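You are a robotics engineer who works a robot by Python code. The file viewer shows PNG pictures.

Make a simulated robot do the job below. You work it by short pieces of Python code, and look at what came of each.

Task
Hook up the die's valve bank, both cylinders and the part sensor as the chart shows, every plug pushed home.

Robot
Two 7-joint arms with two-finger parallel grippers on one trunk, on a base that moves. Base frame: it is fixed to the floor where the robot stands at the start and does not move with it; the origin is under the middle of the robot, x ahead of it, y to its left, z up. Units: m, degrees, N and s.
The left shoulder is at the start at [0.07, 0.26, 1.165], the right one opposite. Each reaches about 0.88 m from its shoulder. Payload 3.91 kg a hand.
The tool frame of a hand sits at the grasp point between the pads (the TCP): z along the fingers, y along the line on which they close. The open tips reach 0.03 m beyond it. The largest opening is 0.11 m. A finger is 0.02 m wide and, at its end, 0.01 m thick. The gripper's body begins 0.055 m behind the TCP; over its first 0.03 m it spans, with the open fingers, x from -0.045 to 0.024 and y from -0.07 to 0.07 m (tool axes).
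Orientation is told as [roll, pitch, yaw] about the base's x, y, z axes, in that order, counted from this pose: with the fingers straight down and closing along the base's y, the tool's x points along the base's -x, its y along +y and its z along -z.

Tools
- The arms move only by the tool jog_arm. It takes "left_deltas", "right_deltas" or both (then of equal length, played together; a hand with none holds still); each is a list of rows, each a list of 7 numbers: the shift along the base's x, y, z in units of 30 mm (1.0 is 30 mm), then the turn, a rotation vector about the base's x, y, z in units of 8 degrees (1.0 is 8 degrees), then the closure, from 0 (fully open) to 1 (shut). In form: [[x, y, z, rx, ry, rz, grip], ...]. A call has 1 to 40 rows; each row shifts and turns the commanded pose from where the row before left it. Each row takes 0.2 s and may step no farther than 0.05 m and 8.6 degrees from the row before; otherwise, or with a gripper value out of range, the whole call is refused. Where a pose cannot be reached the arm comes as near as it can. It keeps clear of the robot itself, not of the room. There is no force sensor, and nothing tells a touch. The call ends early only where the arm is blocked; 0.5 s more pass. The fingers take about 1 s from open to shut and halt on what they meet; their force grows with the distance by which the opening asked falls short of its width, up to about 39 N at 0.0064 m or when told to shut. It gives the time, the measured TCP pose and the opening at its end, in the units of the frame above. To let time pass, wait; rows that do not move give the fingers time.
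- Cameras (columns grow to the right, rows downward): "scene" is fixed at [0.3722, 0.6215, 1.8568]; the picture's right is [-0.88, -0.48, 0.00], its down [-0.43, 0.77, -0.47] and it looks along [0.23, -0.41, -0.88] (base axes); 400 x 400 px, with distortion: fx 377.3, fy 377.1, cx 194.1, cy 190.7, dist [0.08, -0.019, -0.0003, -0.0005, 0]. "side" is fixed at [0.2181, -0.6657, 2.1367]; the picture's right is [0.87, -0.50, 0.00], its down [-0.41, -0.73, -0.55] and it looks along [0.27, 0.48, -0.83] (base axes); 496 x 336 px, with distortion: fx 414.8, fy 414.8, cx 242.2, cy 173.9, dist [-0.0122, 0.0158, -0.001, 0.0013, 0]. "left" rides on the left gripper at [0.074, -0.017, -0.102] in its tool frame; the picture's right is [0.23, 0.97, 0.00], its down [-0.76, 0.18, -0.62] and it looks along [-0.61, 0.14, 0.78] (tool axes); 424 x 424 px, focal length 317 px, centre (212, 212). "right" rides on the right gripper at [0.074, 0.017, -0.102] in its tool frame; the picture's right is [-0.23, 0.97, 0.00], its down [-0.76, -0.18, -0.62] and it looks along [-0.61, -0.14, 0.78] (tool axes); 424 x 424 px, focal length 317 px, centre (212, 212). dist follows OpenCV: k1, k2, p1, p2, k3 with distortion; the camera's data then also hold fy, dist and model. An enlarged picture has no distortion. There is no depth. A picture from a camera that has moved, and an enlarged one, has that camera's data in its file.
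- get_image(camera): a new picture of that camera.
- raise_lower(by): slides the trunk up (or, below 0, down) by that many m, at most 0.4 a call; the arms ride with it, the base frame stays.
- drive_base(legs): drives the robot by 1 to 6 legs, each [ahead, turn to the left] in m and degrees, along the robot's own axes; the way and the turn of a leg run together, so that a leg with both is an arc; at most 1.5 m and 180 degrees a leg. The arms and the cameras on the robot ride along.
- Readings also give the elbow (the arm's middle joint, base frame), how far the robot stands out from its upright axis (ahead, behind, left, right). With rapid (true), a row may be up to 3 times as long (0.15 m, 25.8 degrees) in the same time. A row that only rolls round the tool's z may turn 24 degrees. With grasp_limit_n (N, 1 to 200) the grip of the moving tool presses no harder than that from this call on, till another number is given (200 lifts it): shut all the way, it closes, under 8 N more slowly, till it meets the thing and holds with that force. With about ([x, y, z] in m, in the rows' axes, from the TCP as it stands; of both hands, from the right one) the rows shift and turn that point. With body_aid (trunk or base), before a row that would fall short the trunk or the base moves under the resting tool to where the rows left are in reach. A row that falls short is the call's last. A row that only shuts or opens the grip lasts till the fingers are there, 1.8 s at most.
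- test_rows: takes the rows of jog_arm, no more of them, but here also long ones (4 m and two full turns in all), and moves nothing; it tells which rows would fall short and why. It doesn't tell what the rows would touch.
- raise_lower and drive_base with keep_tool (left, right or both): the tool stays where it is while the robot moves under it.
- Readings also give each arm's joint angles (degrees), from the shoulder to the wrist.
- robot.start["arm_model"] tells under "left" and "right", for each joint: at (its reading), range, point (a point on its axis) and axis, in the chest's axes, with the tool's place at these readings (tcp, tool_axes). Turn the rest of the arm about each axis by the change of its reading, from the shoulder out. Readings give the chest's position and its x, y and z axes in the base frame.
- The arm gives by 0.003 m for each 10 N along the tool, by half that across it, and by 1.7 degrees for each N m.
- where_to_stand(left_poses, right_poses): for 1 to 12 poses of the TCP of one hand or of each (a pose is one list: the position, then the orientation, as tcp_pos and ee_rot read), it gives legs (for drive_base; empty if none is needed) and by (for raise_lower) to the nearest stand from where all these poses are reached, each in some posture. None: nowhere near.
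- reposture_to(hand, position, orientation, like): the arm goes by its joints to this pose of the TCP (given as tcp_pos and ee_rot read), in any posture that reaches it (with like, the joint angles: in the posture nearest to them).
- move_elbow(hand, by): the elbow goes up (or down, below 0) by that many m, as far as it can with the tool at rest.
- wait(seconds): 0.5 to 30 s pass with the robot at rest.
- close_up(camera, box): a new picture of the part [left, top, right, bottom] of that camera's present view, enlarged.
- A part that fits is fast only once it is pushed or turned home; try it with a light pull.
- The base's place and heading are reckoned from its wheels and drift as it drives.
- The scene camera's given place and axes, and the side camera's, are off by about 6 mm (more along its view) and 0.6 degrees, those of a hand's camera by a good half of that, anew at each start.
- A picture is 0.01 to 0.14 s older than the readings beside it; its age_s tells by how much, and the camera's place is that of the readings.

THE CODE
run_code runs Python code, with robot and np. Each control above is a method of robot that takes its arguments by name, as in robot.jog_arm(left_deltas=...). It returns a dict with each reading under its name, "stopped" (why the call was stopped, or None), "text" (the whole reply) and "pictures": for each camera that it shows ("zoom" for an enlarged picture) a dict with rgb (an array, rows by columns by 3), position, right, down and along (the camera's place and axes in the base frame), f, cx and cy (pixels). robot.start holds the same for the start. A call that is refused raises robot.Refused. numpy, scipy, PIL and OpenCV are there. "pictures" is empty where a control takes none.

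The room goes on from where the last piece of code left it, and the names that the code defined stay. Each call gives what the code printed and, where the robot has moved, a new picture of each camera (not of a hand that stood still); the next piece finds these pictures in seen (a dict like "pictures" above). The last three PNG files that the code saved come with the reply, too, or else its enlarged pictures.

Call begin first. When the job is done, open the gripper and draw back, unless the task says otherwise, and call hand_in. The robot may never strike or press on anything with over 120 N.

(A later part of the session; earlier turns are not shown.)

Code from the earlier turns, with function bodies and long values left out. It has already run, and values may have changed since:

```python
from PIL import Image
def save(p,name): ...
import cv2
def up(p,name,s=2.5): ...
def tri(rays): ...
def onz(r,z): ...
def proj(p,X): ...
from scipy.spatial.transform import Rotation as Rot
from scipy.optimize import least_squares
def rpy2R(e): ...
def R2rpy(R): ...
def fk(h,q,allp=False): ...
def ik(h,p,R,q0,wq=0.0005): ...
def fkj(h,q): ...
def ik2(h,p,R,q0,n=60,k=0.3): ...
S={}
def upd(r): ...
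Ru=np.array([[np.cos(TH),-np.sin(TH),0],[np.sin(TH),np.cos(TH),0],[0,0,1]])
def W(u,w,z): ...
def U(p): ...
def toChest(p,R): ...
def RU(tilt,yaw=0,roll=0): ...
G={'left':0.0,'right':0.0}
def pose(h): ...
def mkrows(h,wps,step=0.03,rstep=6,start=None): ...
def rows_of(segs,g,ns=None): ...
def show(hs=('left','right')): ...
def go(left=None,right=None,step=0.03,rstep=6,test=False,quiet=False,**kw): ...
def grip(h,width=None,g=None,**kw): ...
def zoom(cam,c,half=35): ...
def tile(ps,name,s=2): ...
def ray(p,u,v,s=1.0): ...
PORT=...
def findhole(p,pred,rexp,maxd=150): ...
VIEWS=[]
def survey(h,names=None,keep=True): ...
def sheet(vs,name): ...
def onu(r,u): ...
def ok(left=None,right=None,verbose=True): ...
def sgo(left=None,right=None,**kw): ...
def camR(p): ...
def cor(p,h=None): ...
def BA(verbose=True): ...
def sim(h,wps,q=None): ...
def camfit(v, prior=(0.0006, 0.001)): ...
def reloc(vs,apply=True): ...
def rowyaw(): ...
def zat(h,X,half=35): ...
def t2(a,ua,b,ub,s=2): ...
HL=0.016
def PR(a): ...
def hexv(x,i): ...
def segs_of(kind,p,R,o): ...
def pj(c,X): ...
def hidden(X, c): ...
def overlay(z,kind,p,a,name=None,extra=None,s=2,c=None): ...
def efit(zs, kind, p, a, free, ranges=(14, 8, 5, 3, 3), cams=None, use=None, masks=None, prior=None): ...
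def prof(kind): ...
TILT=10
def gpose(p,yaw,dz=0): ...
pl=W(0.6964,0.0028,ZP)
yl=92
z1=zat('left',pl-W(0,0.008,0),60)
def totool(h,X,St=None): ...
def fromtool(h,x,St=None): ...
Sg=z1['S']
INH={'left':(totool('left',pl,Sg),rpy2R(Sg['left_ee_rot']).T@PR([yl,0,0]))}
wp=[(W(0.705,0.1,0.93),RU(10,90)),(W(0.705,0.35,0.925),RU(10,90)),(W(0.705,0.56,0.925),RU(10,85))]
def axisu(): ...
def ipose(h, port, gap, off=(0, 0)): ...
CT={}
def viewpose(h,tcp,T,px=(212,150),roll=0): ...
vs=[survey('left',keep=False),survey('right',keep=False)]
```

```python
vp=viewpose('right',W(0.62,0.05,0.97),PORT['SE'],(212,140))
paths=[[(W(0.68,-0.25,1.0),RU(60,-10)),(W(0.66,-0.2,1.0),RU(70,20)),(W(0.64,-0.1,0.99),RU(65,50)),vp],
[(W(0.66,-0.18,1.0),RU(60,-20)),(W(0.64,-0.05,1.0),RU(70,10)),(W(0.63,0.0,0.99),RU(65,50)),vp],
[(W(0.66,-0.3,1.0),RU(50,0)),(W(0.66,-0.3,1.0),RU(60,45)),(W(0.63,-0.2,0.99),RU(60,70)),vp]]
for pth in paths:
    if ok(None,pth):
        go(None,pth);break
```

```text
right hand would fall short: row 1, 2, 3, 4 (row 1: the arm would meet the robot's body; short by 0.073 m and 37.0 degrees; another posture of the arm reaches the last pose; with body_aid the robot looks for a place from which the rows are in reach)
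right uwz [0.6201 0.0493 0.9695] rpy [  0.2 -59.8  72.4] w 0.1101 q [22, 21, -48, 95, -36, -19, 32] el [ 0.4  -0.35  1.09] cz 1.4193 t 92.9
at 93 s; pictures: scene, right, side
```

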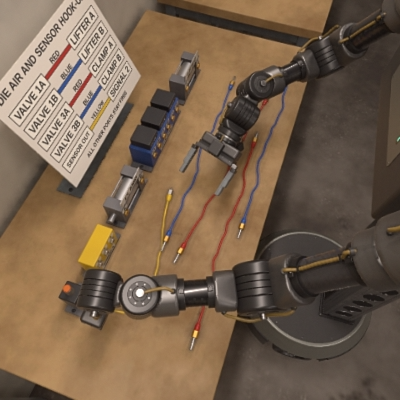

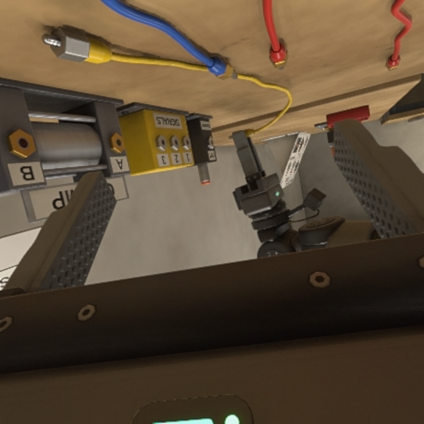

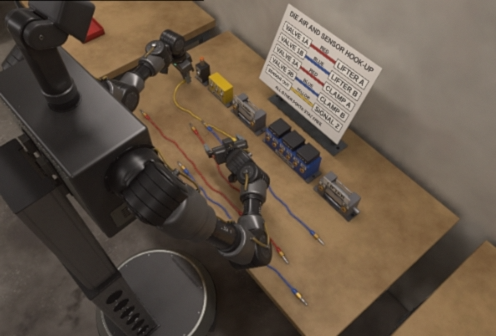

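```python
vp=viewpose('right',W(0.685,0.17,0.96),PORT['SE'],(212,130));print(R2rpy(Ru.T@vp[1]))
sgo(None,[vp])
sgo([ipose('left','SE',0.020)],step=0.01)
def inhand(h):
    pt,Rt=INH[h];R=pose(h)[1]@Rt;e=Rot.from_matrix(Ru.T@R).as_euler('ZYX',degrees=True);return fromtool(h,pt),np.array([e[0],-e[1],e[2]])
def portlines(k):
    b=axisu();s=np.cross([0,0,1],b);P=PORT[k];r=0.0030 if k[0]=='S' else 0.0036
    C=[P+r*(np.cos(t)*s+np.sin(t)*np.array([0,0,1])) for t in np.radians(np.arange(0,361,20))]
    return list(zip(C[:-1],C[1:]))+[(P,P-0.04*b)]
zl=zat('left',PORT['SE']-0.018*axisu(),50);zr=zat('right',PORT['SE']-0.018*axisu(),35)
p,a=inhand('left');print(U(p),a)
up(zl,'a.png',2);up(zr,'b.png',2)
Image.fromarray(np.hstack([overlay(z,'Y',p,a,extra=portlines('SE')) for z in(zl,zr)])).save('c.png')
```

```text
[  0.     -61.9436  74.4312]
right uwz [0.6844 0.1705 0.9622] rpy [ -0.7 -62.   75.3] w 0.1101 q [33, 3, -52, 66, -33, -12, 24] el [ 0.47 -0.23  1.11] cz 1.4193 t 94.4
left uwz [0.7468 0.4538 0.9349] rpy [ -0.1 -10.1  -0.2] w 0.0156 q [34, 8, 17, 61, -11, -86, -13] el [0.42 0.35 1.12] cz 1.4193 t 95.5
[0.7657 0.4531 0.9104] [ 0.1     0.1    -0.0004]
at 96 s; pictures: scene, right, left, side, a.png, b.png, c.png
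```

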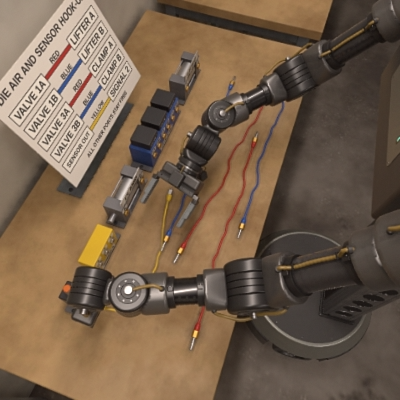

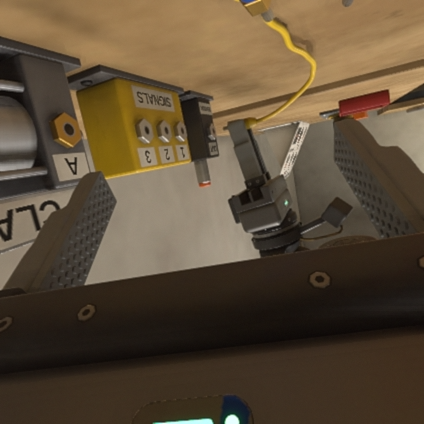

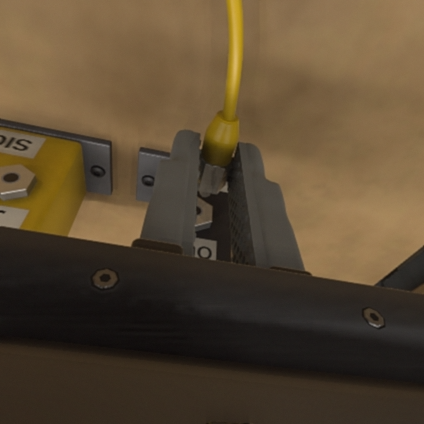

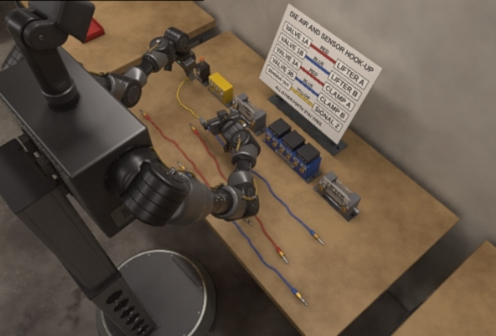

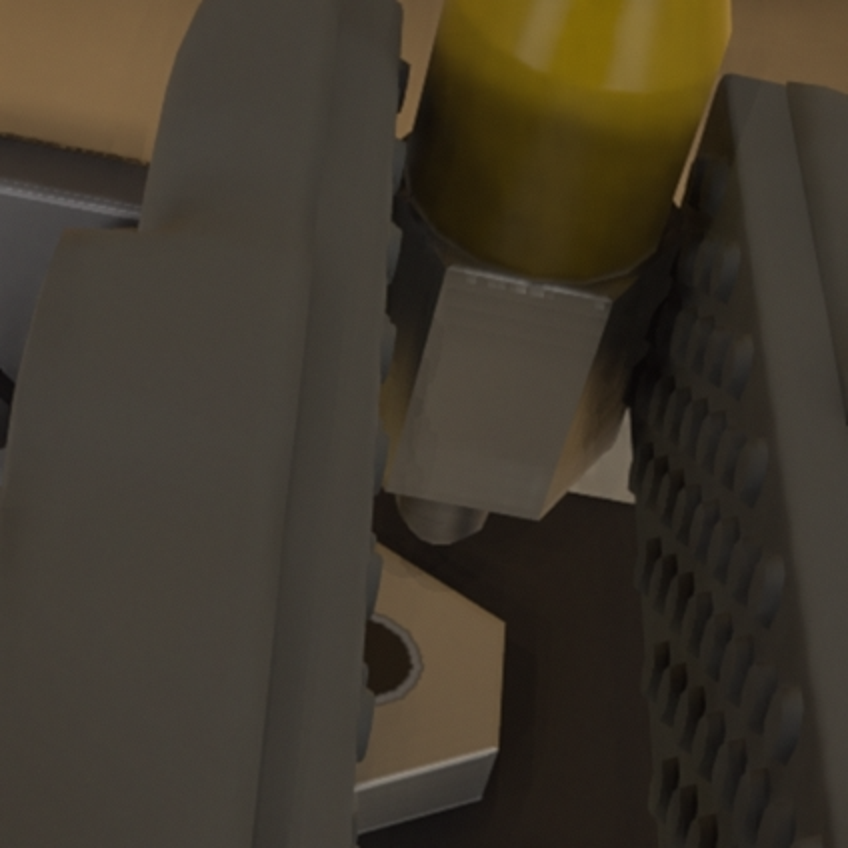

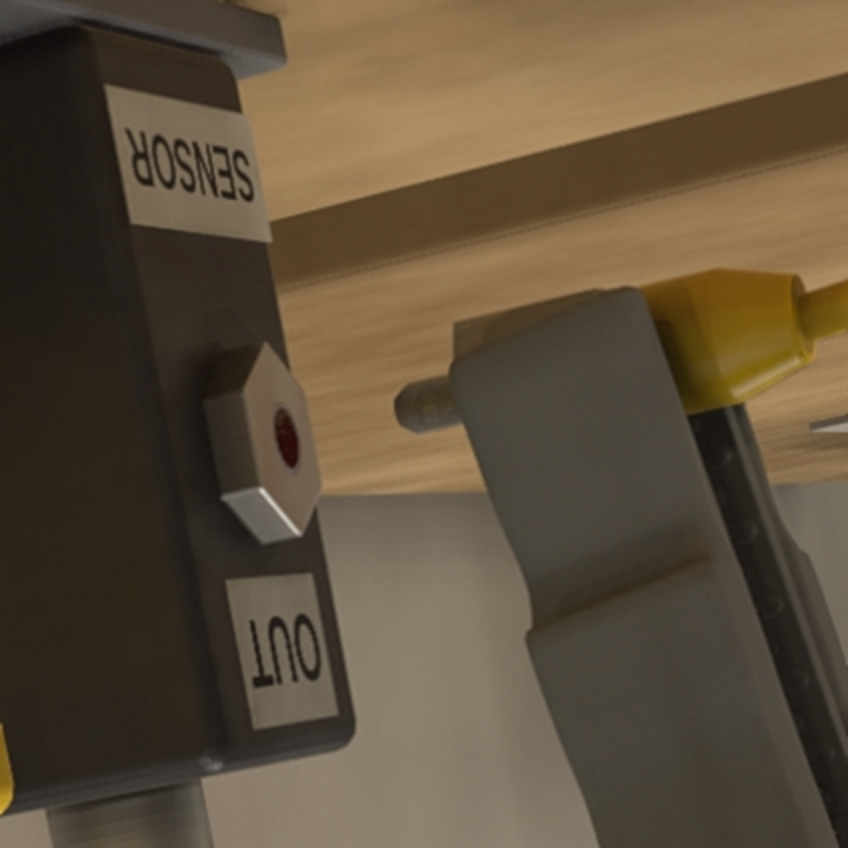

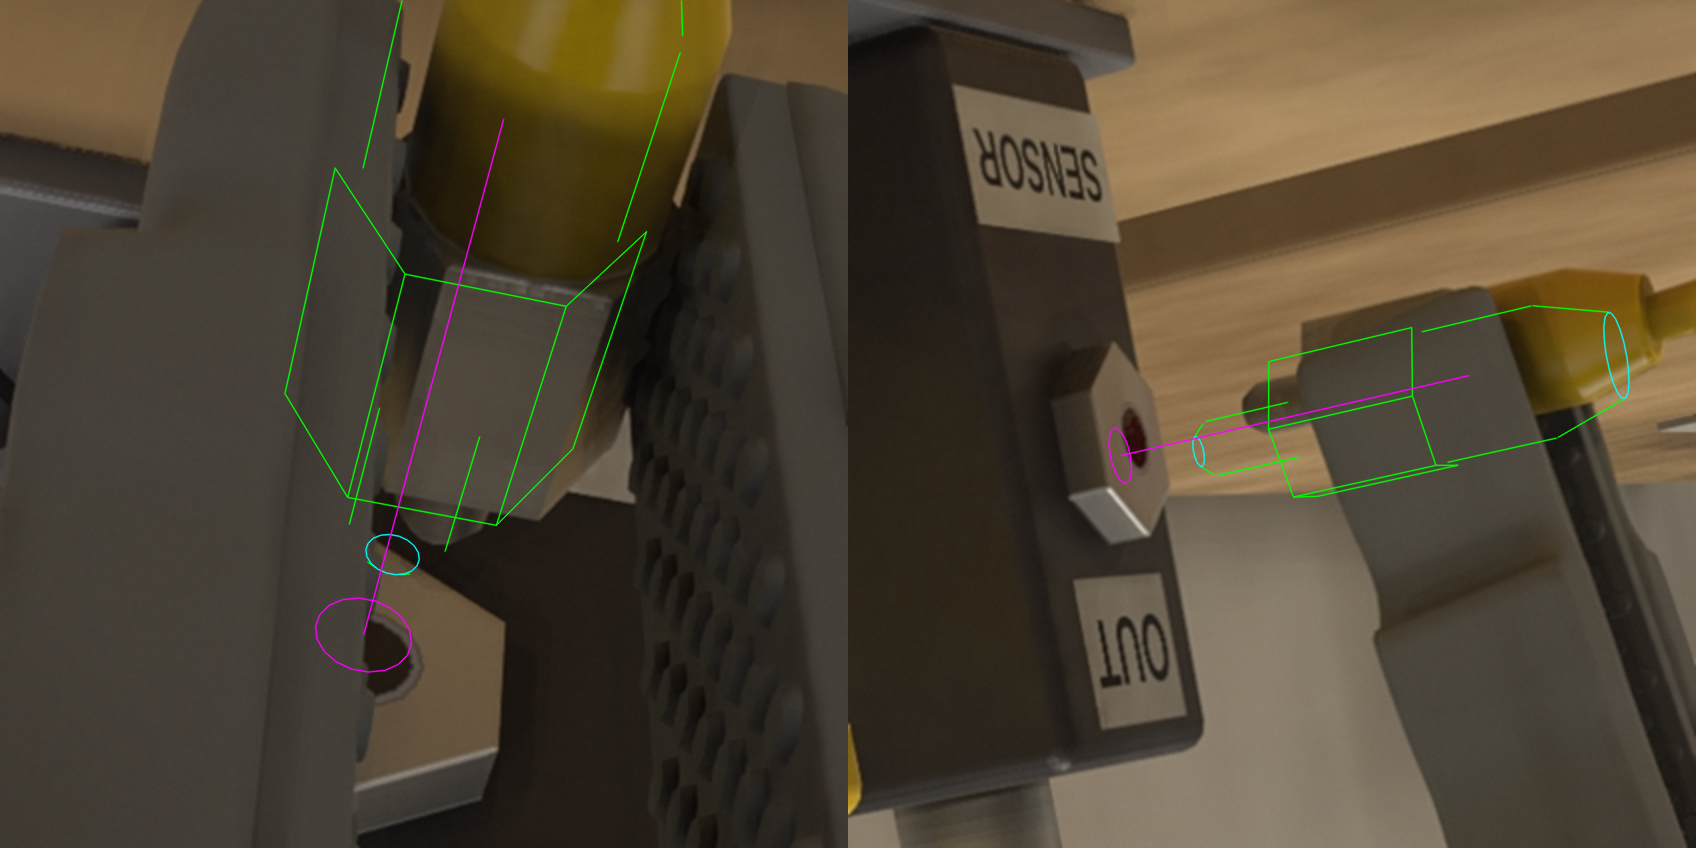

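```python
for h in('left','right'):
    D=np.array([totool(h,v['pic']['position'],v['S']) for v in VIEWS if v['h']==h]);print(h,D.mean(0),D.std(0))
    D=np.array([np.degrees(Rot.from_matrix(CT[h][1].T@rpy2R(v['S'][h+'_ee_rot']).T@camR(v['pic'])).as_rotvec()) for v in VIEWS if v['h']==h]);print(h,D.mean(0),D.std(0))
print(totool('left',z1['position'],z1['S']),totool('left',zl['position'],zl['S']))
v=VIEWS[0];d,(o,R)=camfit(v);cc={'position':o,'right':R[:,0],'down':R[:,1],'along':R[:,2],'f':1921.7,'cx':-212.0,'cy':284.7}
# map frame at that time differs by ~1 mm only; use differences
h0=onu(ray(cc,441,406.7,2),U(PORT['S2'])[0])
for q in[(437,262),(580,362),(581,512),(441,563),(297,459),(297,307)]: print((onu(ray(cc,*q,2),U(PORT['S2'])[0])-h0)*1000)
```

```text
left [ 0.0741 -0.016  -0.1008] [0.0009 0.0007 0.0008]
left [-0.0953  0.0083  0.0693] [0.0663 0.0696 0.0495]
right [ 0.0738  0.017  -0.1021] [0.0007 0.0013 0.001 ]
right [ 0.0191  0.0245 -0.0516] [0.0932 0.0768 0.0367]
[ 0.0722 -0.0183 -0.1023] [ 0.0721 -0.0158 -0.1015]
[  0.      -0.1498 -10.2078]
[ 0.      9.0842 -5.0481]
[0.     8.8503 5.4193]
[ 0.     -0.1159 10.6414]
[ 0.     -9.1183  5.4744]
[ 0.     -9.193  -5.0241]
at 96 s; pictures: none, as the robot has not moved
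```

```python
def pv(k,i):
    # port hex vertex i: 0 top, 1 upper-left(+w), 2 lower-left, 3 bottom, 4 lower-right, 5 upper-right ; 'c' centre
    if i=='c':return PORT[k]
    b=axisu();s=np.cross([0,0,1],b);a=np.radians(60*i);return PORT[k]+0.0002*b+0.01045*(np.cos(a)*np.array([0,0,1])+np.sin(a)*s)
def camadj(c,d):
    R=Rot.from_rotvec(d[3:]).as_matrix()@camR(c);q=dict(c);q['position']=c['position']+d[:3];q['right'],q['down'],q['along']=R.T;return q
def pfit(views,p,a,pri=(5,5,5,2,3,8),s=2):
    # views: dicts z, port=[(X,(u,v))], plug=[(xmodel,(u,v))], line=[(A,B model,(u,v))], obs={name:xy}
    x0=np.r_[U(p)*1000,a];cs=[cor(v['z']) for v in views]
    def f(y,parts=False):
        p=Ru@y[:3]/1000;R=PR(y[3:6]);r=[];pr=[]
        for v,c,d in zip(views,cs,y[6:].reshape(-1,6)):
            c=camadj(c,np.r_[d[:3]/1000,np.radians(d[3:])])
            for X,q in v.get('port',[]): r+=list((pj(c,X)[0]*s-q)/2)
            for X,q in v.get('plug',[]): r+=list((pj(c,p+R@np.array(X))[0]*s-q)/2.5)
            for k,m in v.get('obs',{}).items():
                e=camR(c).T@(PORT[k]-c['position']);r+=list((e[:2]/e[2]-m)*1921/1.0)
            pr+=list(d[:3]/0.8)+list(d[3:]/0.08)
        if parts:return np.array(r)
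        return np.r_[r,pr,(y[:6]-x0)/np.array(pri)]
    o=least_squares(f,np.r_[x0,np.zeros(6*len(views))],loss='soft_l1',f_scale=2);y=o.x;sd=np.sqrt(np.diag(np.linalg.inv(o.jac.T@o.jac)))
    print('plug',np.round(y[:6],2),'sd',np.round(sd[:6],2));print('cam',np.round(y[6:],2));print('res',np.round(f(y,True),1))
    return Ru@y[:3]/1000,y[3:6],[camadj(c,np.r_[d[:3]/1000,np.radians(d[3:])]) for c,d in zip(cs,y[6:].reshape(-1,6))]
def report(p,a,kind,port):
    b=axisu();s=np.cross([0,0,1],b);R=PR(a);tip=p+R[:,0]*prof(kind)[1][-1][0]
    for nm,X in(('face',p),('tip',tip)):
        d=(X-PORT[port])*1000;print(nm,'along %.2f left %.2f up %.2f'%(d@b,d@s,d[2]))
    print('yaw err %.2f pitch %.2f roll %.1f'%(a[0]-rowyaw(),a[1],a[2]))
ol=survey('left',keep=False)['obs'];orr=survey('right',keep=False)['obs'];print(list(ol),list(orr))
# left picture is upside down: picture right = +w (left)
Vl={'z':zl,'obs':ol,'plug':[(hexv(-HL,2),(449,266)),(hexv(-HL,1),(611,297)),(hexv(0,2),(385,490)),(hexv(0,1),(540,520))],'port':[(pv('SE',2),(504,622)),(pv('SE',1),(498,748))]}
Vr={'z':zr,'obs':orr,'plug':[((0.0105,0,0),(399,409)),((-0.0358,0,0),(803,320))],'port':[(pv('SE','c'),(287,437)),(pv('SE',3),(266,342)),(pv('SE',0),(301,535)),(pv('SE',5),(259,487))]}
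p,a,cs=pfit([Vl,Vr],*inhand('left'));report(p,a,'Y','SE')
Image.fromarray(np.hstack([overlay(z,'Y',p,a,extra=portlines('SE'),c=c) for z,c in zip((zl,zr),cs)])).save('c.png')
```

```text
['S1'] ['CA', 'S3', 'S2', 'S1', 'SE']
plug [763.71 455.38 909.12   0.56  -0.04   0.81] sd [0.21 0.28 0.29 0.53 0.49 1.55]
cam [-1.68 -0.3  -0.3  -0.02  0.01 -0.    0.98  0.18  1.65 -0.01 -0.03 -0.11]
res [ 0.3  0.4 -0.2  0.2  0.  -0.1 -0.7  0.6  2.4 -0.6 -0.6 -1.2 -0.2  0.1 -0.8  0.2 -0.2 -0.9  0.4 -0.2  1.6 -0.  -3.4  2.7  0.7  0.2 -0.   0.2  0.2  0.   0.3
  0.7 -0.1 -0.6 -0.7 -0.8]
face along -21.89 left 2.59 up 0.07
tip along -10.89 left 2.63 up 0.06
yaw err 0.21 pitch -0.04 roll 0.8
at 96 s; pictures: c.png
```

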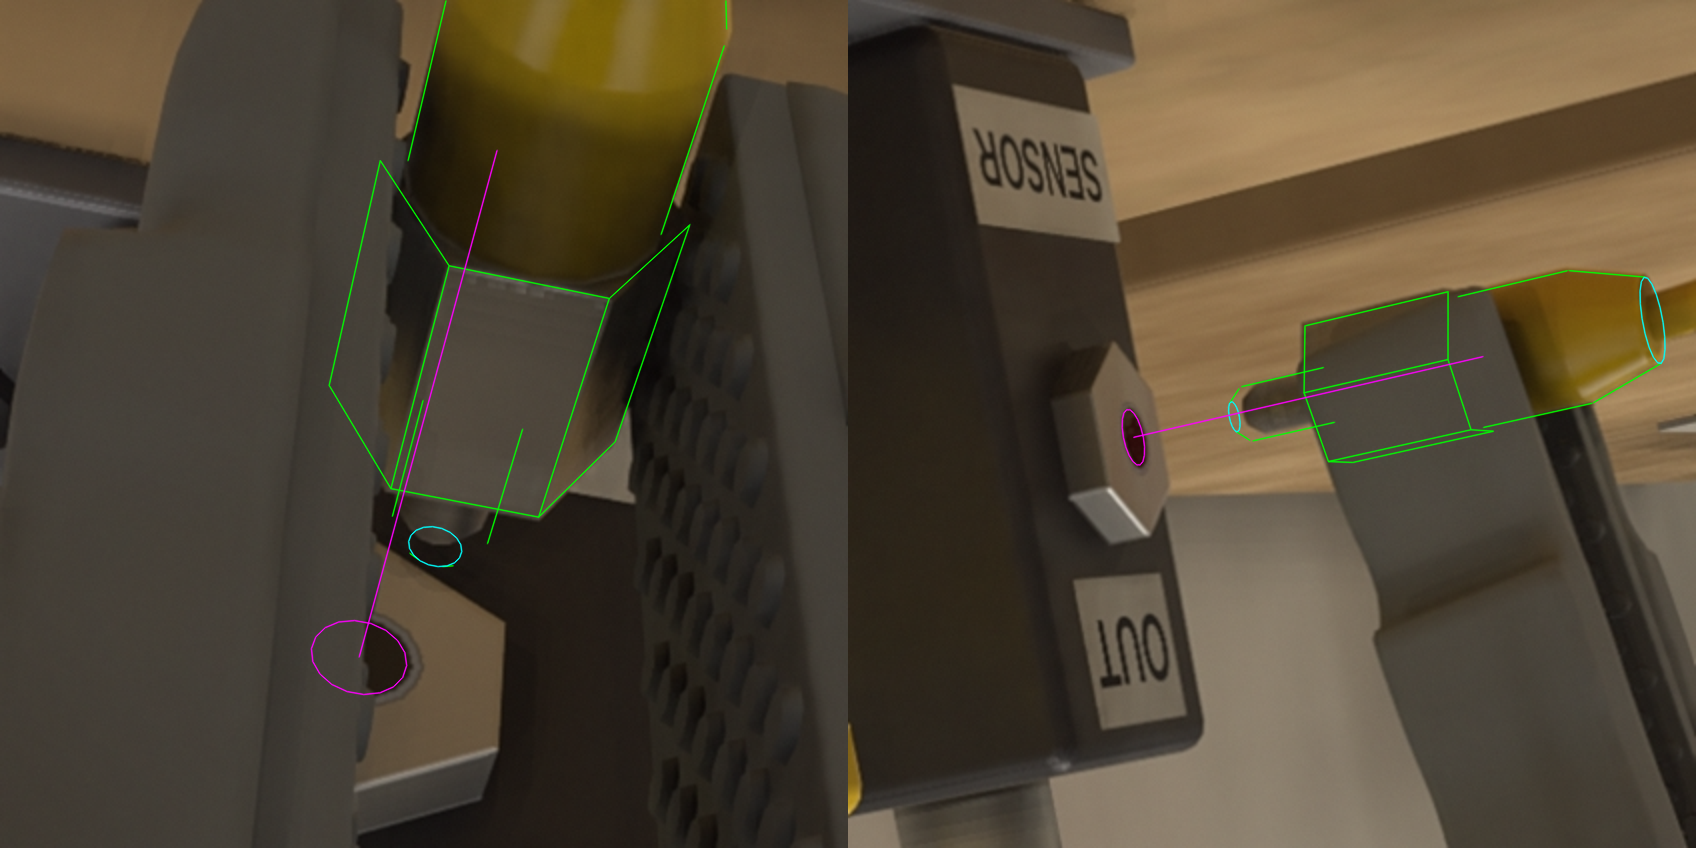

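```python
def prof(kind):
    return [(-0.0358,0.0044),(-0.028,0.0068),(-0.016,0.0068)],([(0,0.0030),(0.0280,0.0030),(0.0295,0.0016)] if kind!='Y' else [(0,0.0027),(0.0078,0.0027),(0.009,0.0015)])
def nudge(h,along=0,left=0,up_=0,yaw=0,pitch=0,n=None,about=None,quiet=False,**kw):
    b=axisu();s=np.cross([0,0,1],b);d=(along*b+left*s+np.array([0,0,up_]))/1000;rv=yaw*np.array([0,0,1.])-pitch*s
    n=n or max(1,int(np.ceil(np.linalg.norm(d)/0.004)),int(np.ceil(np.linalg.norm(rv)/2)))
    if about is not None: kw['about']=[float(x) for x in about-pose(h)[0]]
    r=upd(robot.jog_arm(**{h+'_deltas':[list(map(float,np.r_[d/n/0.03,rv/n/8,G[h]]))]*n},**kw))
    if not quiet:show([h])
    return r
def rez(z):
    # the same enlarged part again
    k=z['f']/317.3;half=212/k;return zoom(z['cam'],np.array([212-z['cx']/k+half,212-z['cy']/k+half]),int(round(half)))
INC={}
def setinc(h,p,a,c): INC[h]=(camR(c).T@(p-c['position']),camR(c).T@PR(a))
def angs(R): e=Rot.from_matrix(Ru.T@R).as_euler('ZYX',degrees=True);return np.array([e[0],-e[1],e[2]])
def fromcam(h,c): return c['position']+camR(c)@INC[h][0],angs(camR(c)@INC[h][1])
setinc('left',p,a,cs[0])
nudge('left',along=9.5,left=-2.6)
zl=rez(zl);zr=rez(zr);up(zl,'a.png',2);up(zr,'b.png',2)
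report(*fromcam('left',cor(zl)),'Y','SE')
```

```text
left uwz [0.7563 0.4517 0.9334] rpy [ -0.1 -10.1  -0.2] w 0.0156 q [35, 8, 16, 58, -11, -84, -12] el [0.43 0.35 1.13] cz 1.4193 t 96.5
face along -12.14 left -1.11 up 0.68
tip along -3.14 left -1.08 up 0.70
yaw err 0.21 pitch 0.08 roll 0.8
at 97 s; pictures: scene, left, side, a.png, b.png
```

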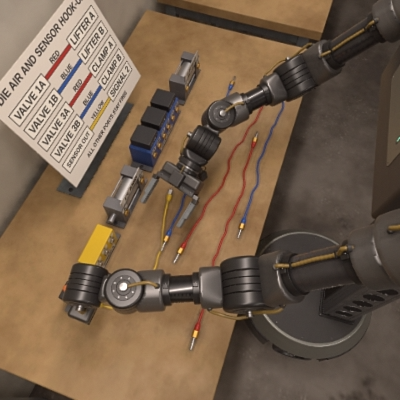

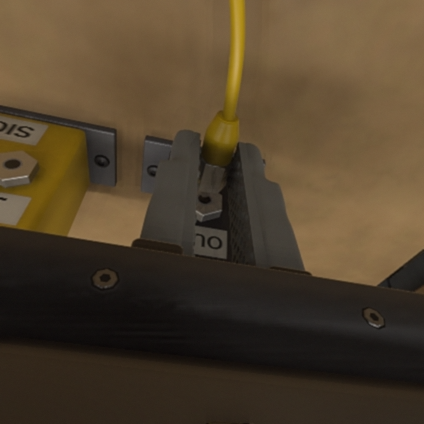

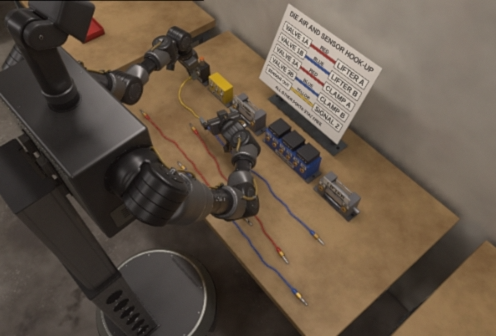

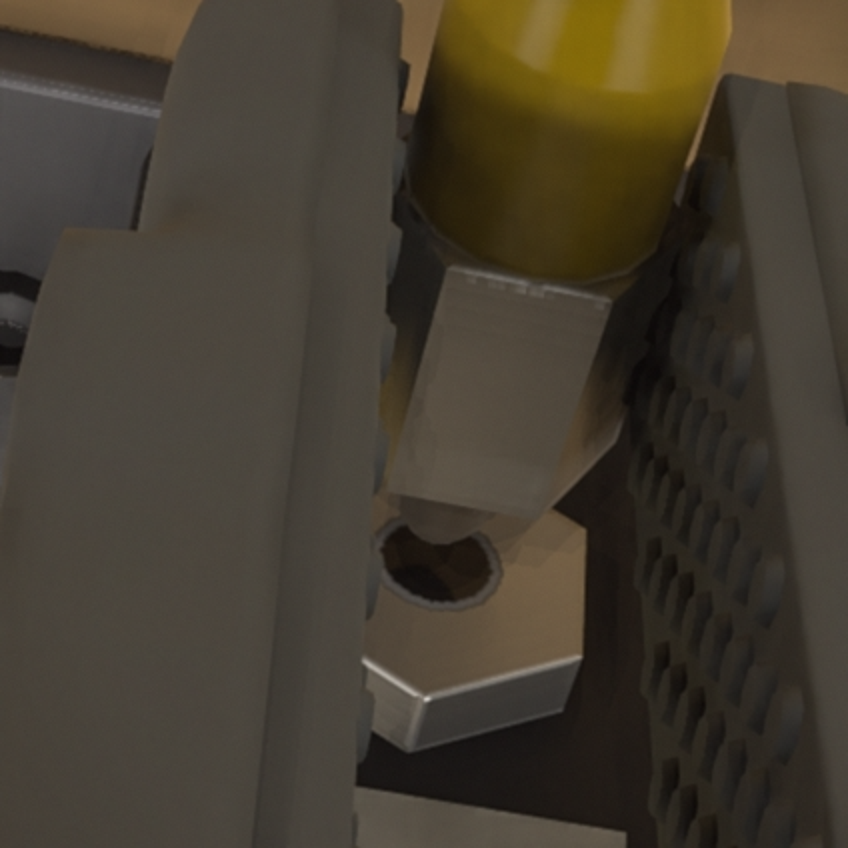

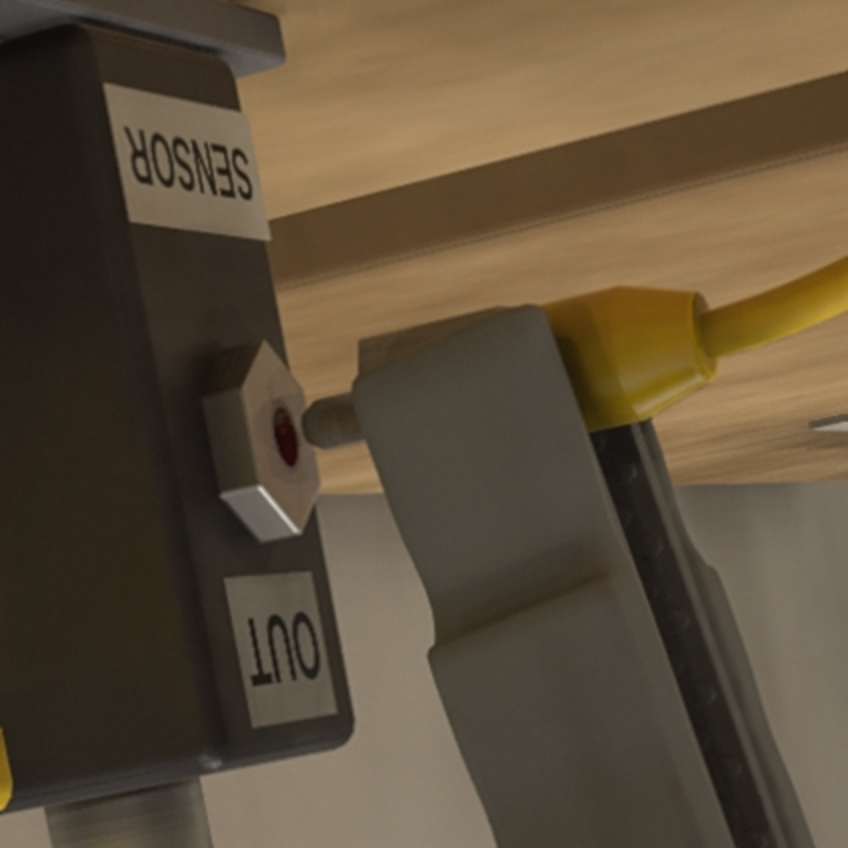

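```python
Vl={'z':zl,'plug':Vl['plug'],'port':[(pv('SE',2),(586,529)),(pv('SE',1),(582,656)),(pv('SE',0),(425,699)),(pv('SE','c'),(437,561))]}
Vr={'z':zr,'plug':[((0.009,0,0),(307,426)),((-0.0358,0,0),(706,335))],'port':[(pv('SE','c'),(286,436)),(pv('SE',3),(264,341)),(pv('SE',0),(299,534)),(pv('SE',5),(258,486))]}
p,a,cs=pfit([Vl,Vr],*fromcam('left',cor(zl)));report(p,a,'Y','SE');setinc('left',p,a,cs[0])
```

```text
plug [773.53 452.34 908.88   0.13   0.25   0.19] sd [0.19 0.27 0.23 0.53 0.44 1.51]
cam [-0.05  0.73 -0.92  0.01  0.01  0.01  1.16  0.08  0.97  0.06 -0.02 -0.08]
res [-0.   0.2  0.1  0.4  0.1 -0.7 -0.2  0.7  0.3 -0.  -0.4  0.6  1.7 -0.4 -1.2 -1.1 -1.2  0.2 -0.2 -0.9  0.5 -0.2  1.2  0.   0.2  1.3 -0.9  0.3]
face along -12.08 left -0.51 up -0.17
tip along -3.08 left -0.55 up -0.13
yaw err -0.22 pitch 0.25 roll 0.2
at 97 s; pictures: none, as the robot has not moved
```

```python
nudge('left',along=1,left=0.5,up_=0.15)
nudge('left',along=6,n=3);a1=rez(zl);b1=rez(zr)
nudge('left',along=5,n=3);a2=rez(zl);b2=rez(zr)
tile([a1,b1],'a.png');tile([a2,b2],'b.png')
```

```text
left uwz [0.7585 0.4512 0.9338] rpy [ -0.1 -10.2  -0.2] w 0.0156 q [36, 8, 16, 57, -11, -84, -12] el [0.43 0.35 1.13] cz 1.4193 t 97.0
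left uwz [0.761  0.4519 0.9342] rpy [ 0.  -9.8 -0.1] w 0.0156 q [37, 8, 15, 55, -10, -84, -12] el [0.44 0.35 1.14] cz 1.4203 t 97.9
left uwz [0.7651 0.4514 0.9354] rpy [-0.2 -9.6 -0.1] w 0.0156 q [38, 9, 15, 54, -10, -83, -12] el [0.44 0.35 1.14] cz 1.4202 t 98.8
at 99 s; pictures: scene, left, side, a.png, b.png
```

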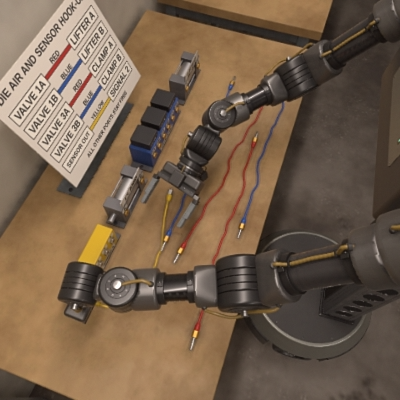

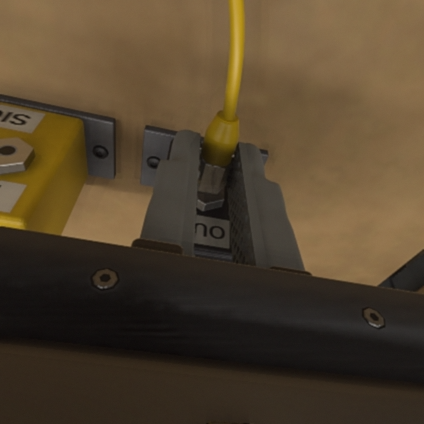

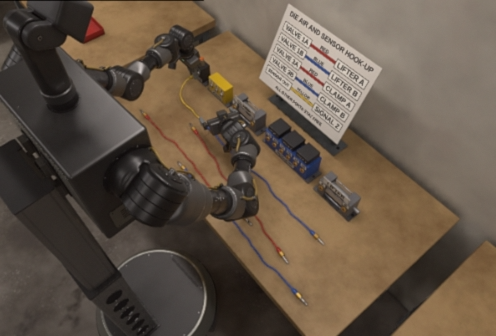

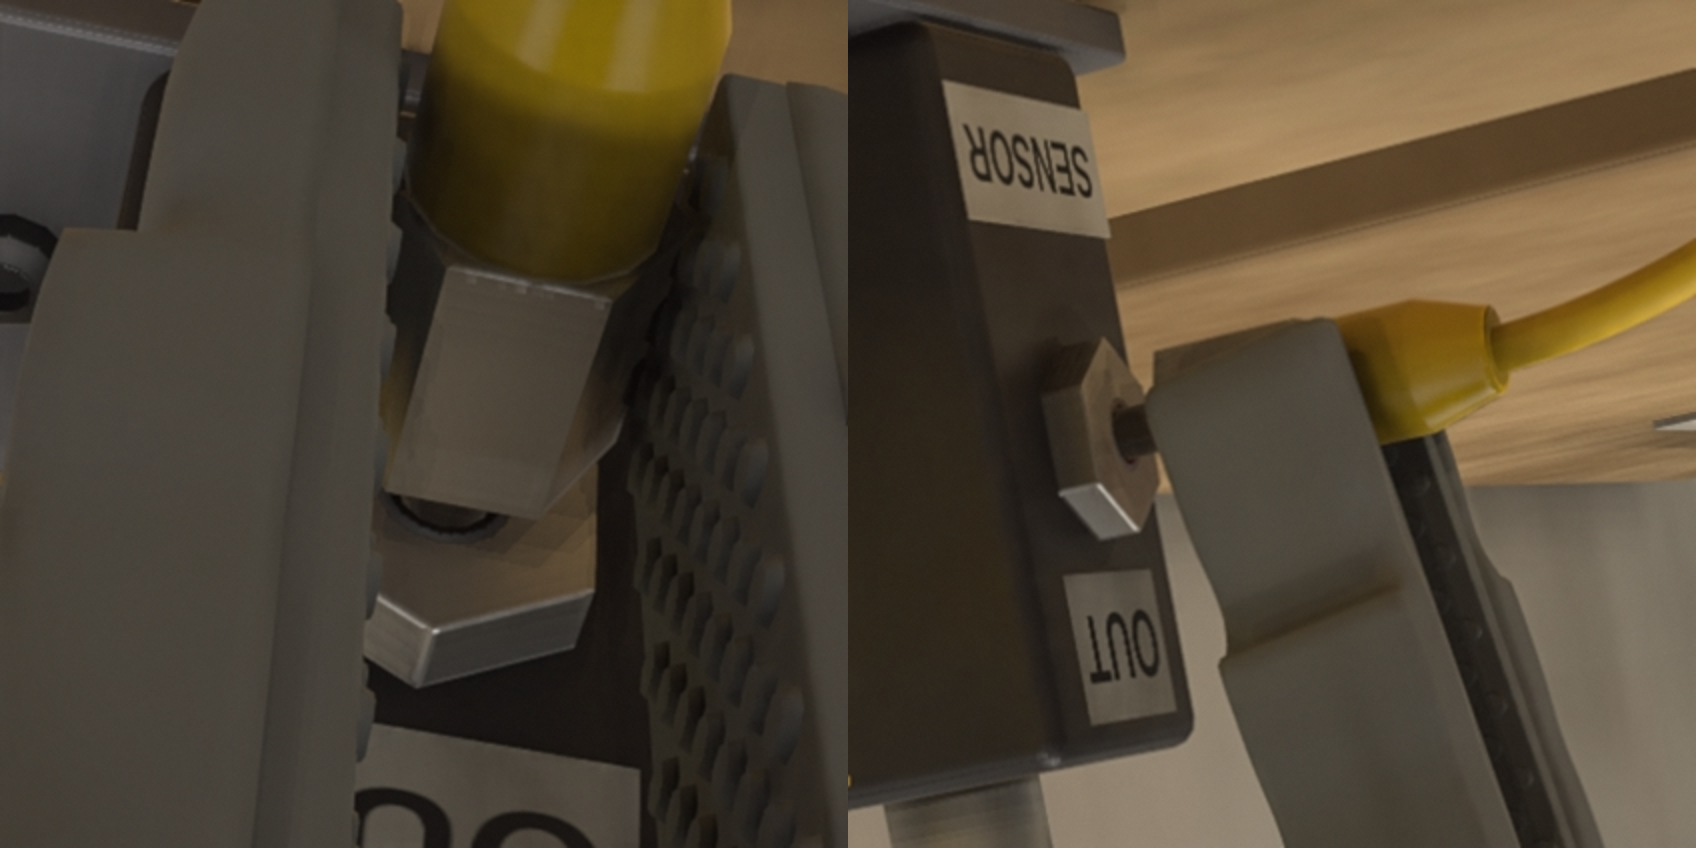

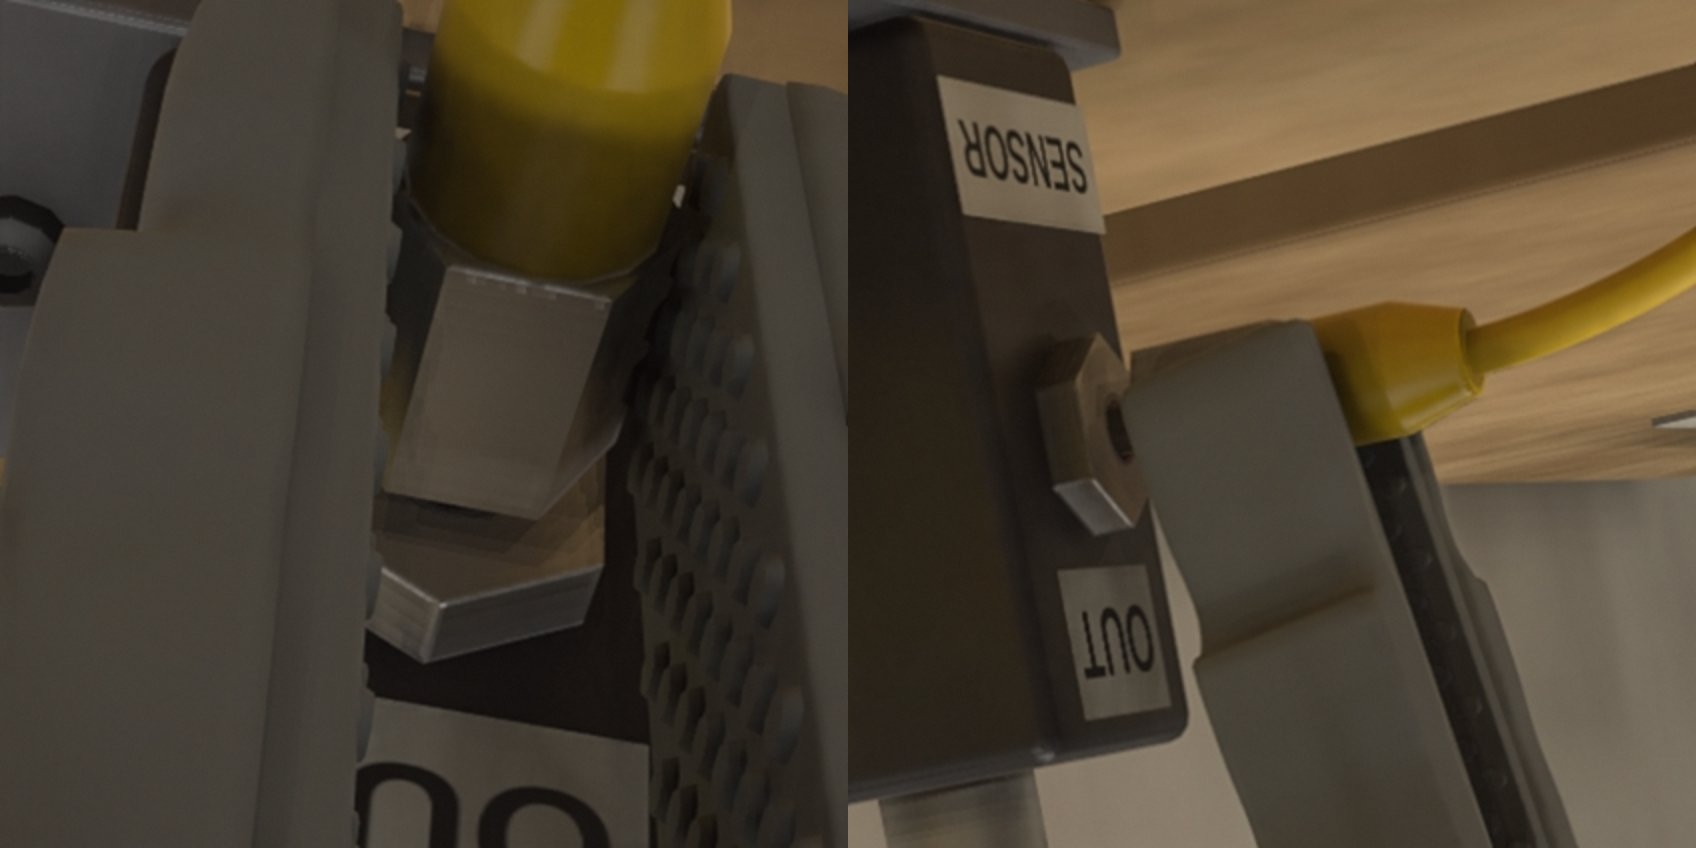

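```python
def ownfit(z,port,picks,kind,obs=None):
    # plug fixed in own camera; camera from port picks
    h=z['cam'];c=cor(z)
    def f(d):
        cc=camadj(c,np.r_[d[:3]/1000,np.radians(d[3:])]);r=[]
        for i,q in picks:r+=list((pj(cc,pv(port,i))[0]*2-q)/2)
        for k,m in (obs or {}).items():
            e=camR(cc).T@(PORT[k]-cc['position']);r+=list((e[:2]/e[2]-m)*1921/1.0)
        return np.r_[r,d[:3]/[1.5,1.5,0.5],d[3:]/0.1]
    d=least_squares(f,np.zeros(6)).x;cc=camadj(c,np.r_[d[:3]/1000,np.radians(d[3:])]);print('cam',np.round(d,2));report(*fromcam(h,cc),kind,port);return cc
ownfit(a1,'SE',[(0,(432,631)),(1,(593,591))],'Y');ownfit(a2,'SE',[(0,(443,603)),(1,(602,566))],'Y')
nudge('left',along=3,pitch=0.4,n=2);a1=rez(zl);b1=rez(zr)
nudge('left',along=3,n=2);a2=rez(zl);b2=rez(zr)
tile([a1,b1],'a.png');tile([a2,b2],'b.png')
```

```text
cam [-0.06  0.21 -0.11 -0.    0.01 -0.  ]
face along -7.74 left -0.02 up 1.03
tip along 1.26 left -0.03 up 1.04
yaw err -0.08 pitch 0.02 roll 0.3
cam [-1.19  0.28  0.    0.    0.01  0.01]
face along -5.09 left -0.01 up 0.66
tip along 3.91 left -0.04 up 0.62
yaw err -0.20 pitch -0.28 roll 0.2
left uwz [0.7677 0.4521 0.9355] rpy [ 0.1 -9.7 -0.1] w 0.0156 q [38, 9, 14, 53, -10, -82, -12] el [0.44 0.35 1.15] cz 1.4205 t 99.7
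left uwz [0.7687 0.4518 0.934 ] rpy [ 0.1 -9.6 -0.1] w 0.0156 q [39, 9, 14, 51, -10, -82, -12] el [0.45 0.35 1.15] cz 1.4201 t 100.5
at 100 s; pictures: scene, left, side, a.png, b.png
```

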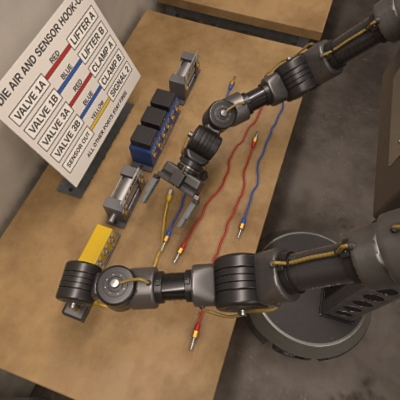

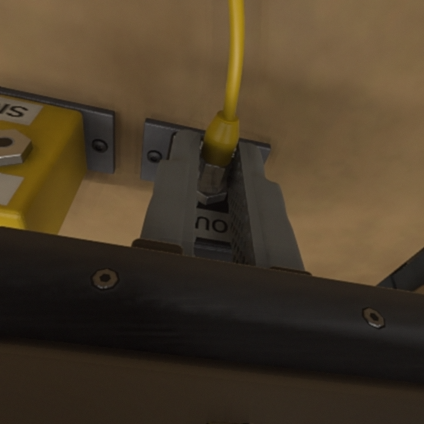

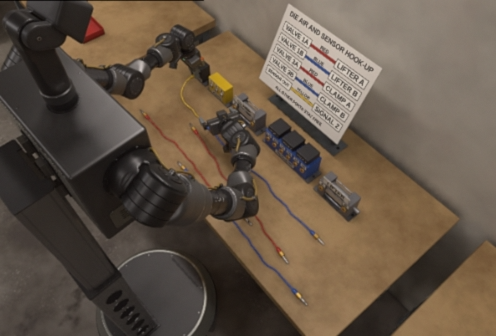

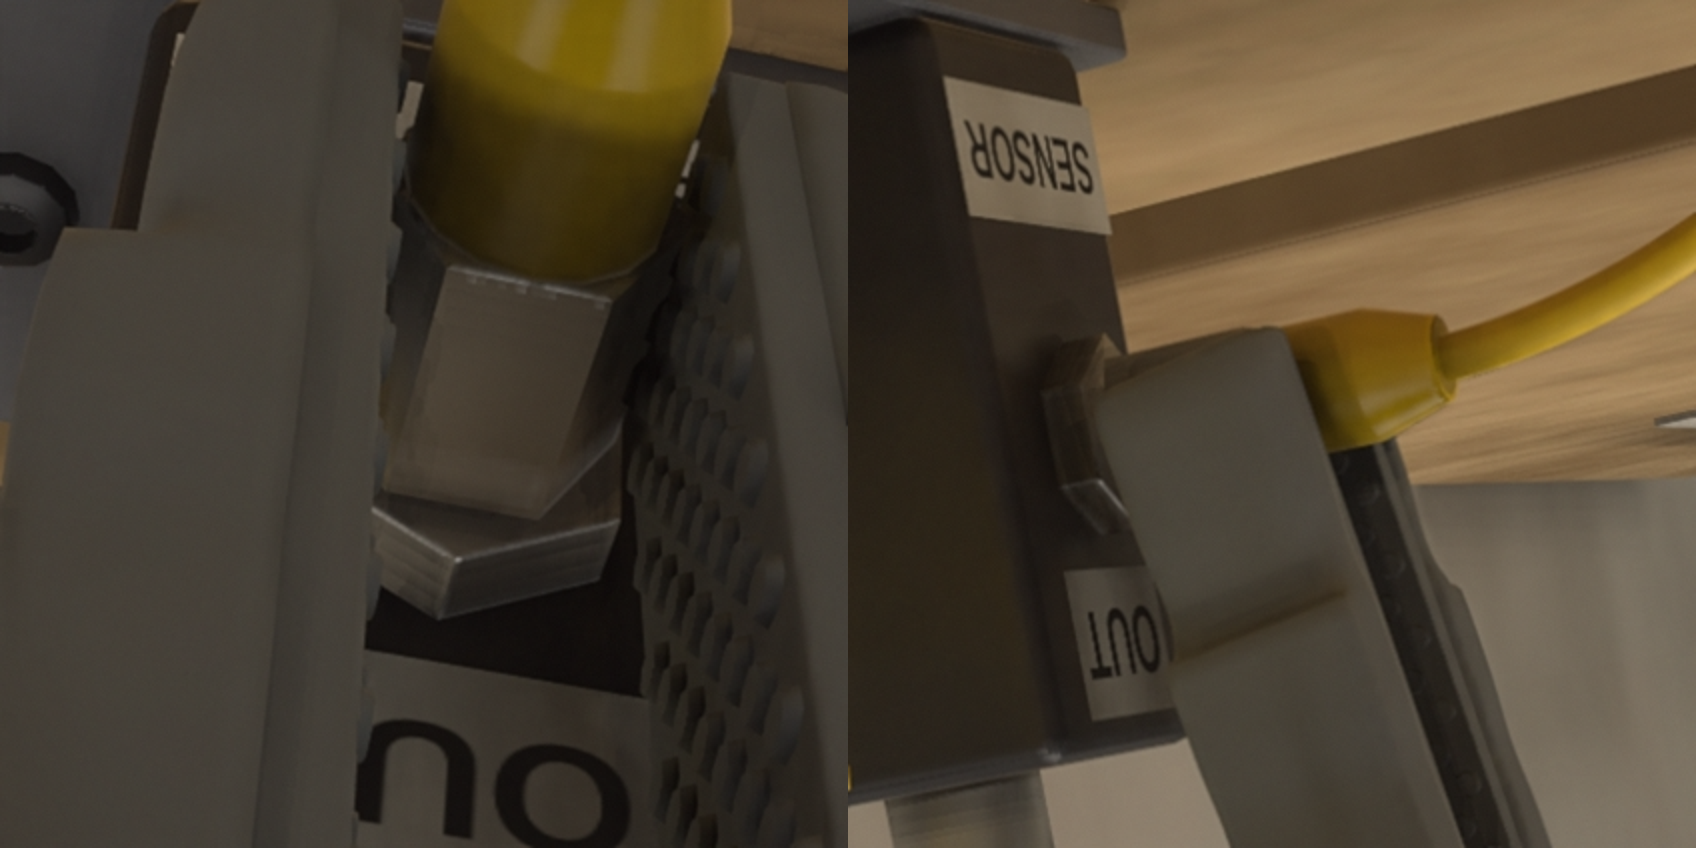

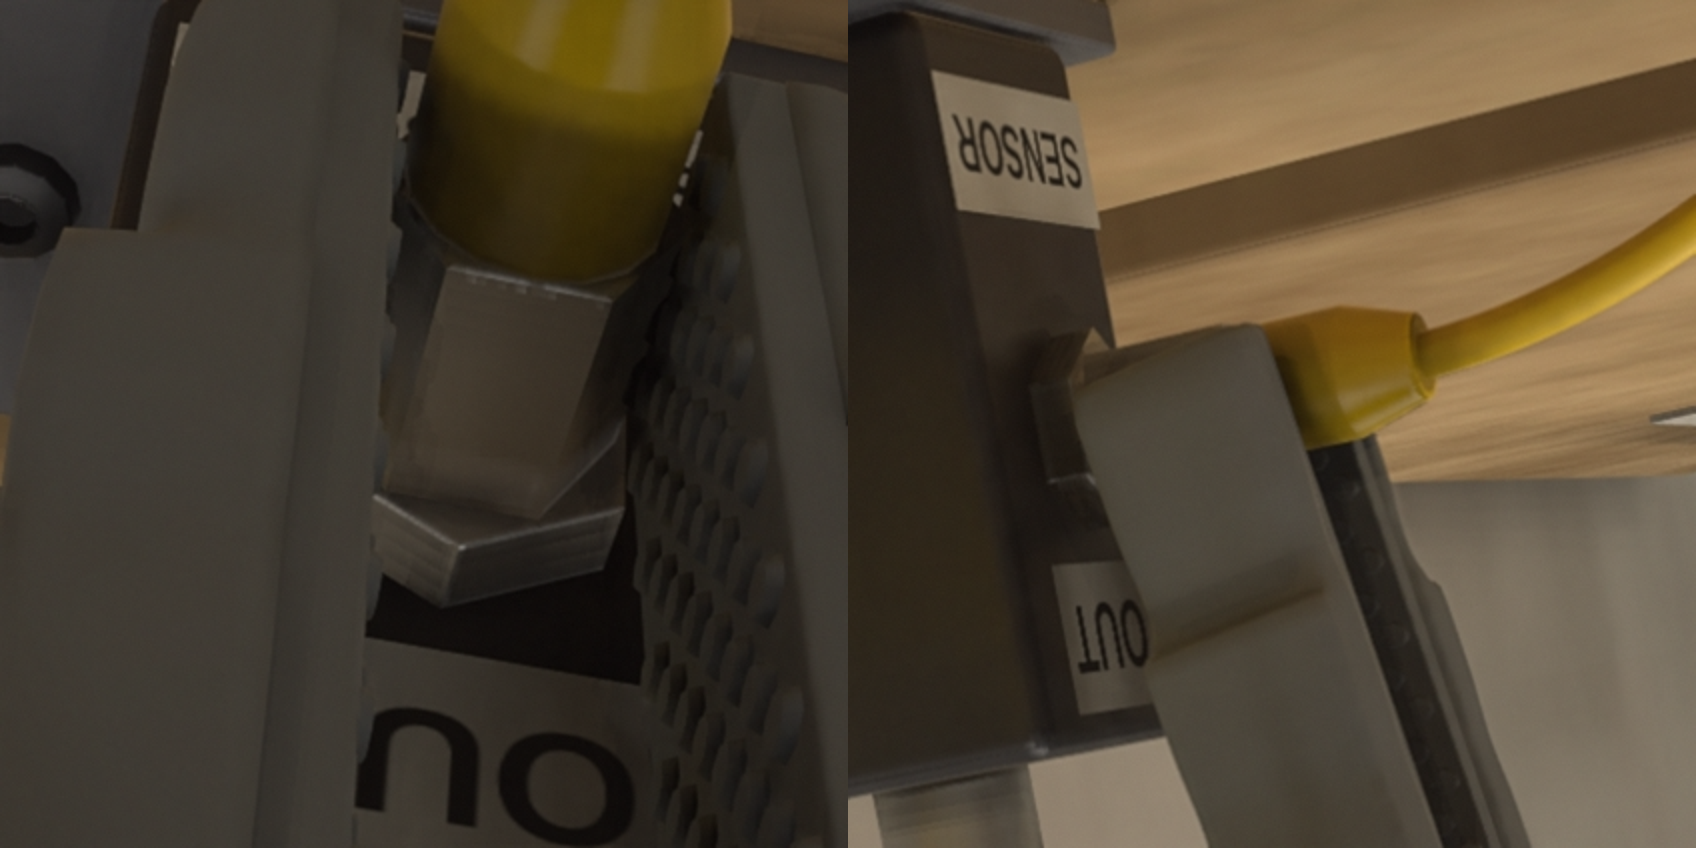

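```python
def track(z0,z1,pt,half=40,rng=120,s=2):
    A=cv2.resize(np.asarray(z0['rgb']).astype(np.float32),None,fx=s,fy=s,interpolation=cv2.INTER_CUBIC);B=cv2.resize(np.asarray(z1['rgb']).astype(np.float32),None,fx=s,fy=s,interpolation=cv2.INTER_CUBIC)
    x,y=map(int,pt);T=A[y-half:y+half,x-half:x+half];x0=max(0,x-half-rng);y0=max(0,y-half-rng)
    m=cv2.matchTemplate(B[y0:y+half+rng,x0:x+half+rng],T,cv2.TM_CCOEFF_NORMED);j,i=np.unravel_index(m.argmax(),m.shape)
    def sub(a,b,c): return 0.5*(a-c)/(a-2*b+c)
    di=sub(*m[j,i-1:i+2]) if 0<i<m.shape[1]-1 else 0;dj=sub(*m[j-1:j+2,i]) if 0<j<m.shape[0]-1 else 0
    return np.array([x0+i+di+half-x,y0+j+dj+half-y]),float(m.max())
def rel(z):
    d1,s1=track(zr,z,(170,150),45,170);d2,s2=track(zr,z,(680,345),35,170);return np.round((d2-d1)/10.2,2),round(s1,2),round(s2,2)
print(rel(b1),rel(b2))
for i in range(2):
    nudge('left',along=2,n=2);b2=rez(zr);print(rel(b2))
a2=rez(zl);tile([a2,b2],'b.png')
```

```text
(array([-10.  ,   2.85]), 0.99, 0.98) (array([-10.93,   3.16]), 0.97, 0.98)
left uwz [0.7688 0.4518 0.934 ] rpy [ 0.1 -9.4  0. ] w 0.0156 q [39, 9, 14, 51, -10, -82, -12] el [0.45 0.35 1.15] cz 1.421 t 101.0
(array([-10.95,   3.14]), 0.98, 0.98)
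left uwz [0.7689 0.4519 0.9341] rpy [ 0.1 -9.3  0. ] w 0.0156 q [39, 9, 14, 50, -9, -82, -12] el [0.44 0.35 1.15] cz 1.421 t 101.6
(array([-10.98,   3.33]), 0.98, 0.98)
at 102 s; pictures: scene, side, b.png
```

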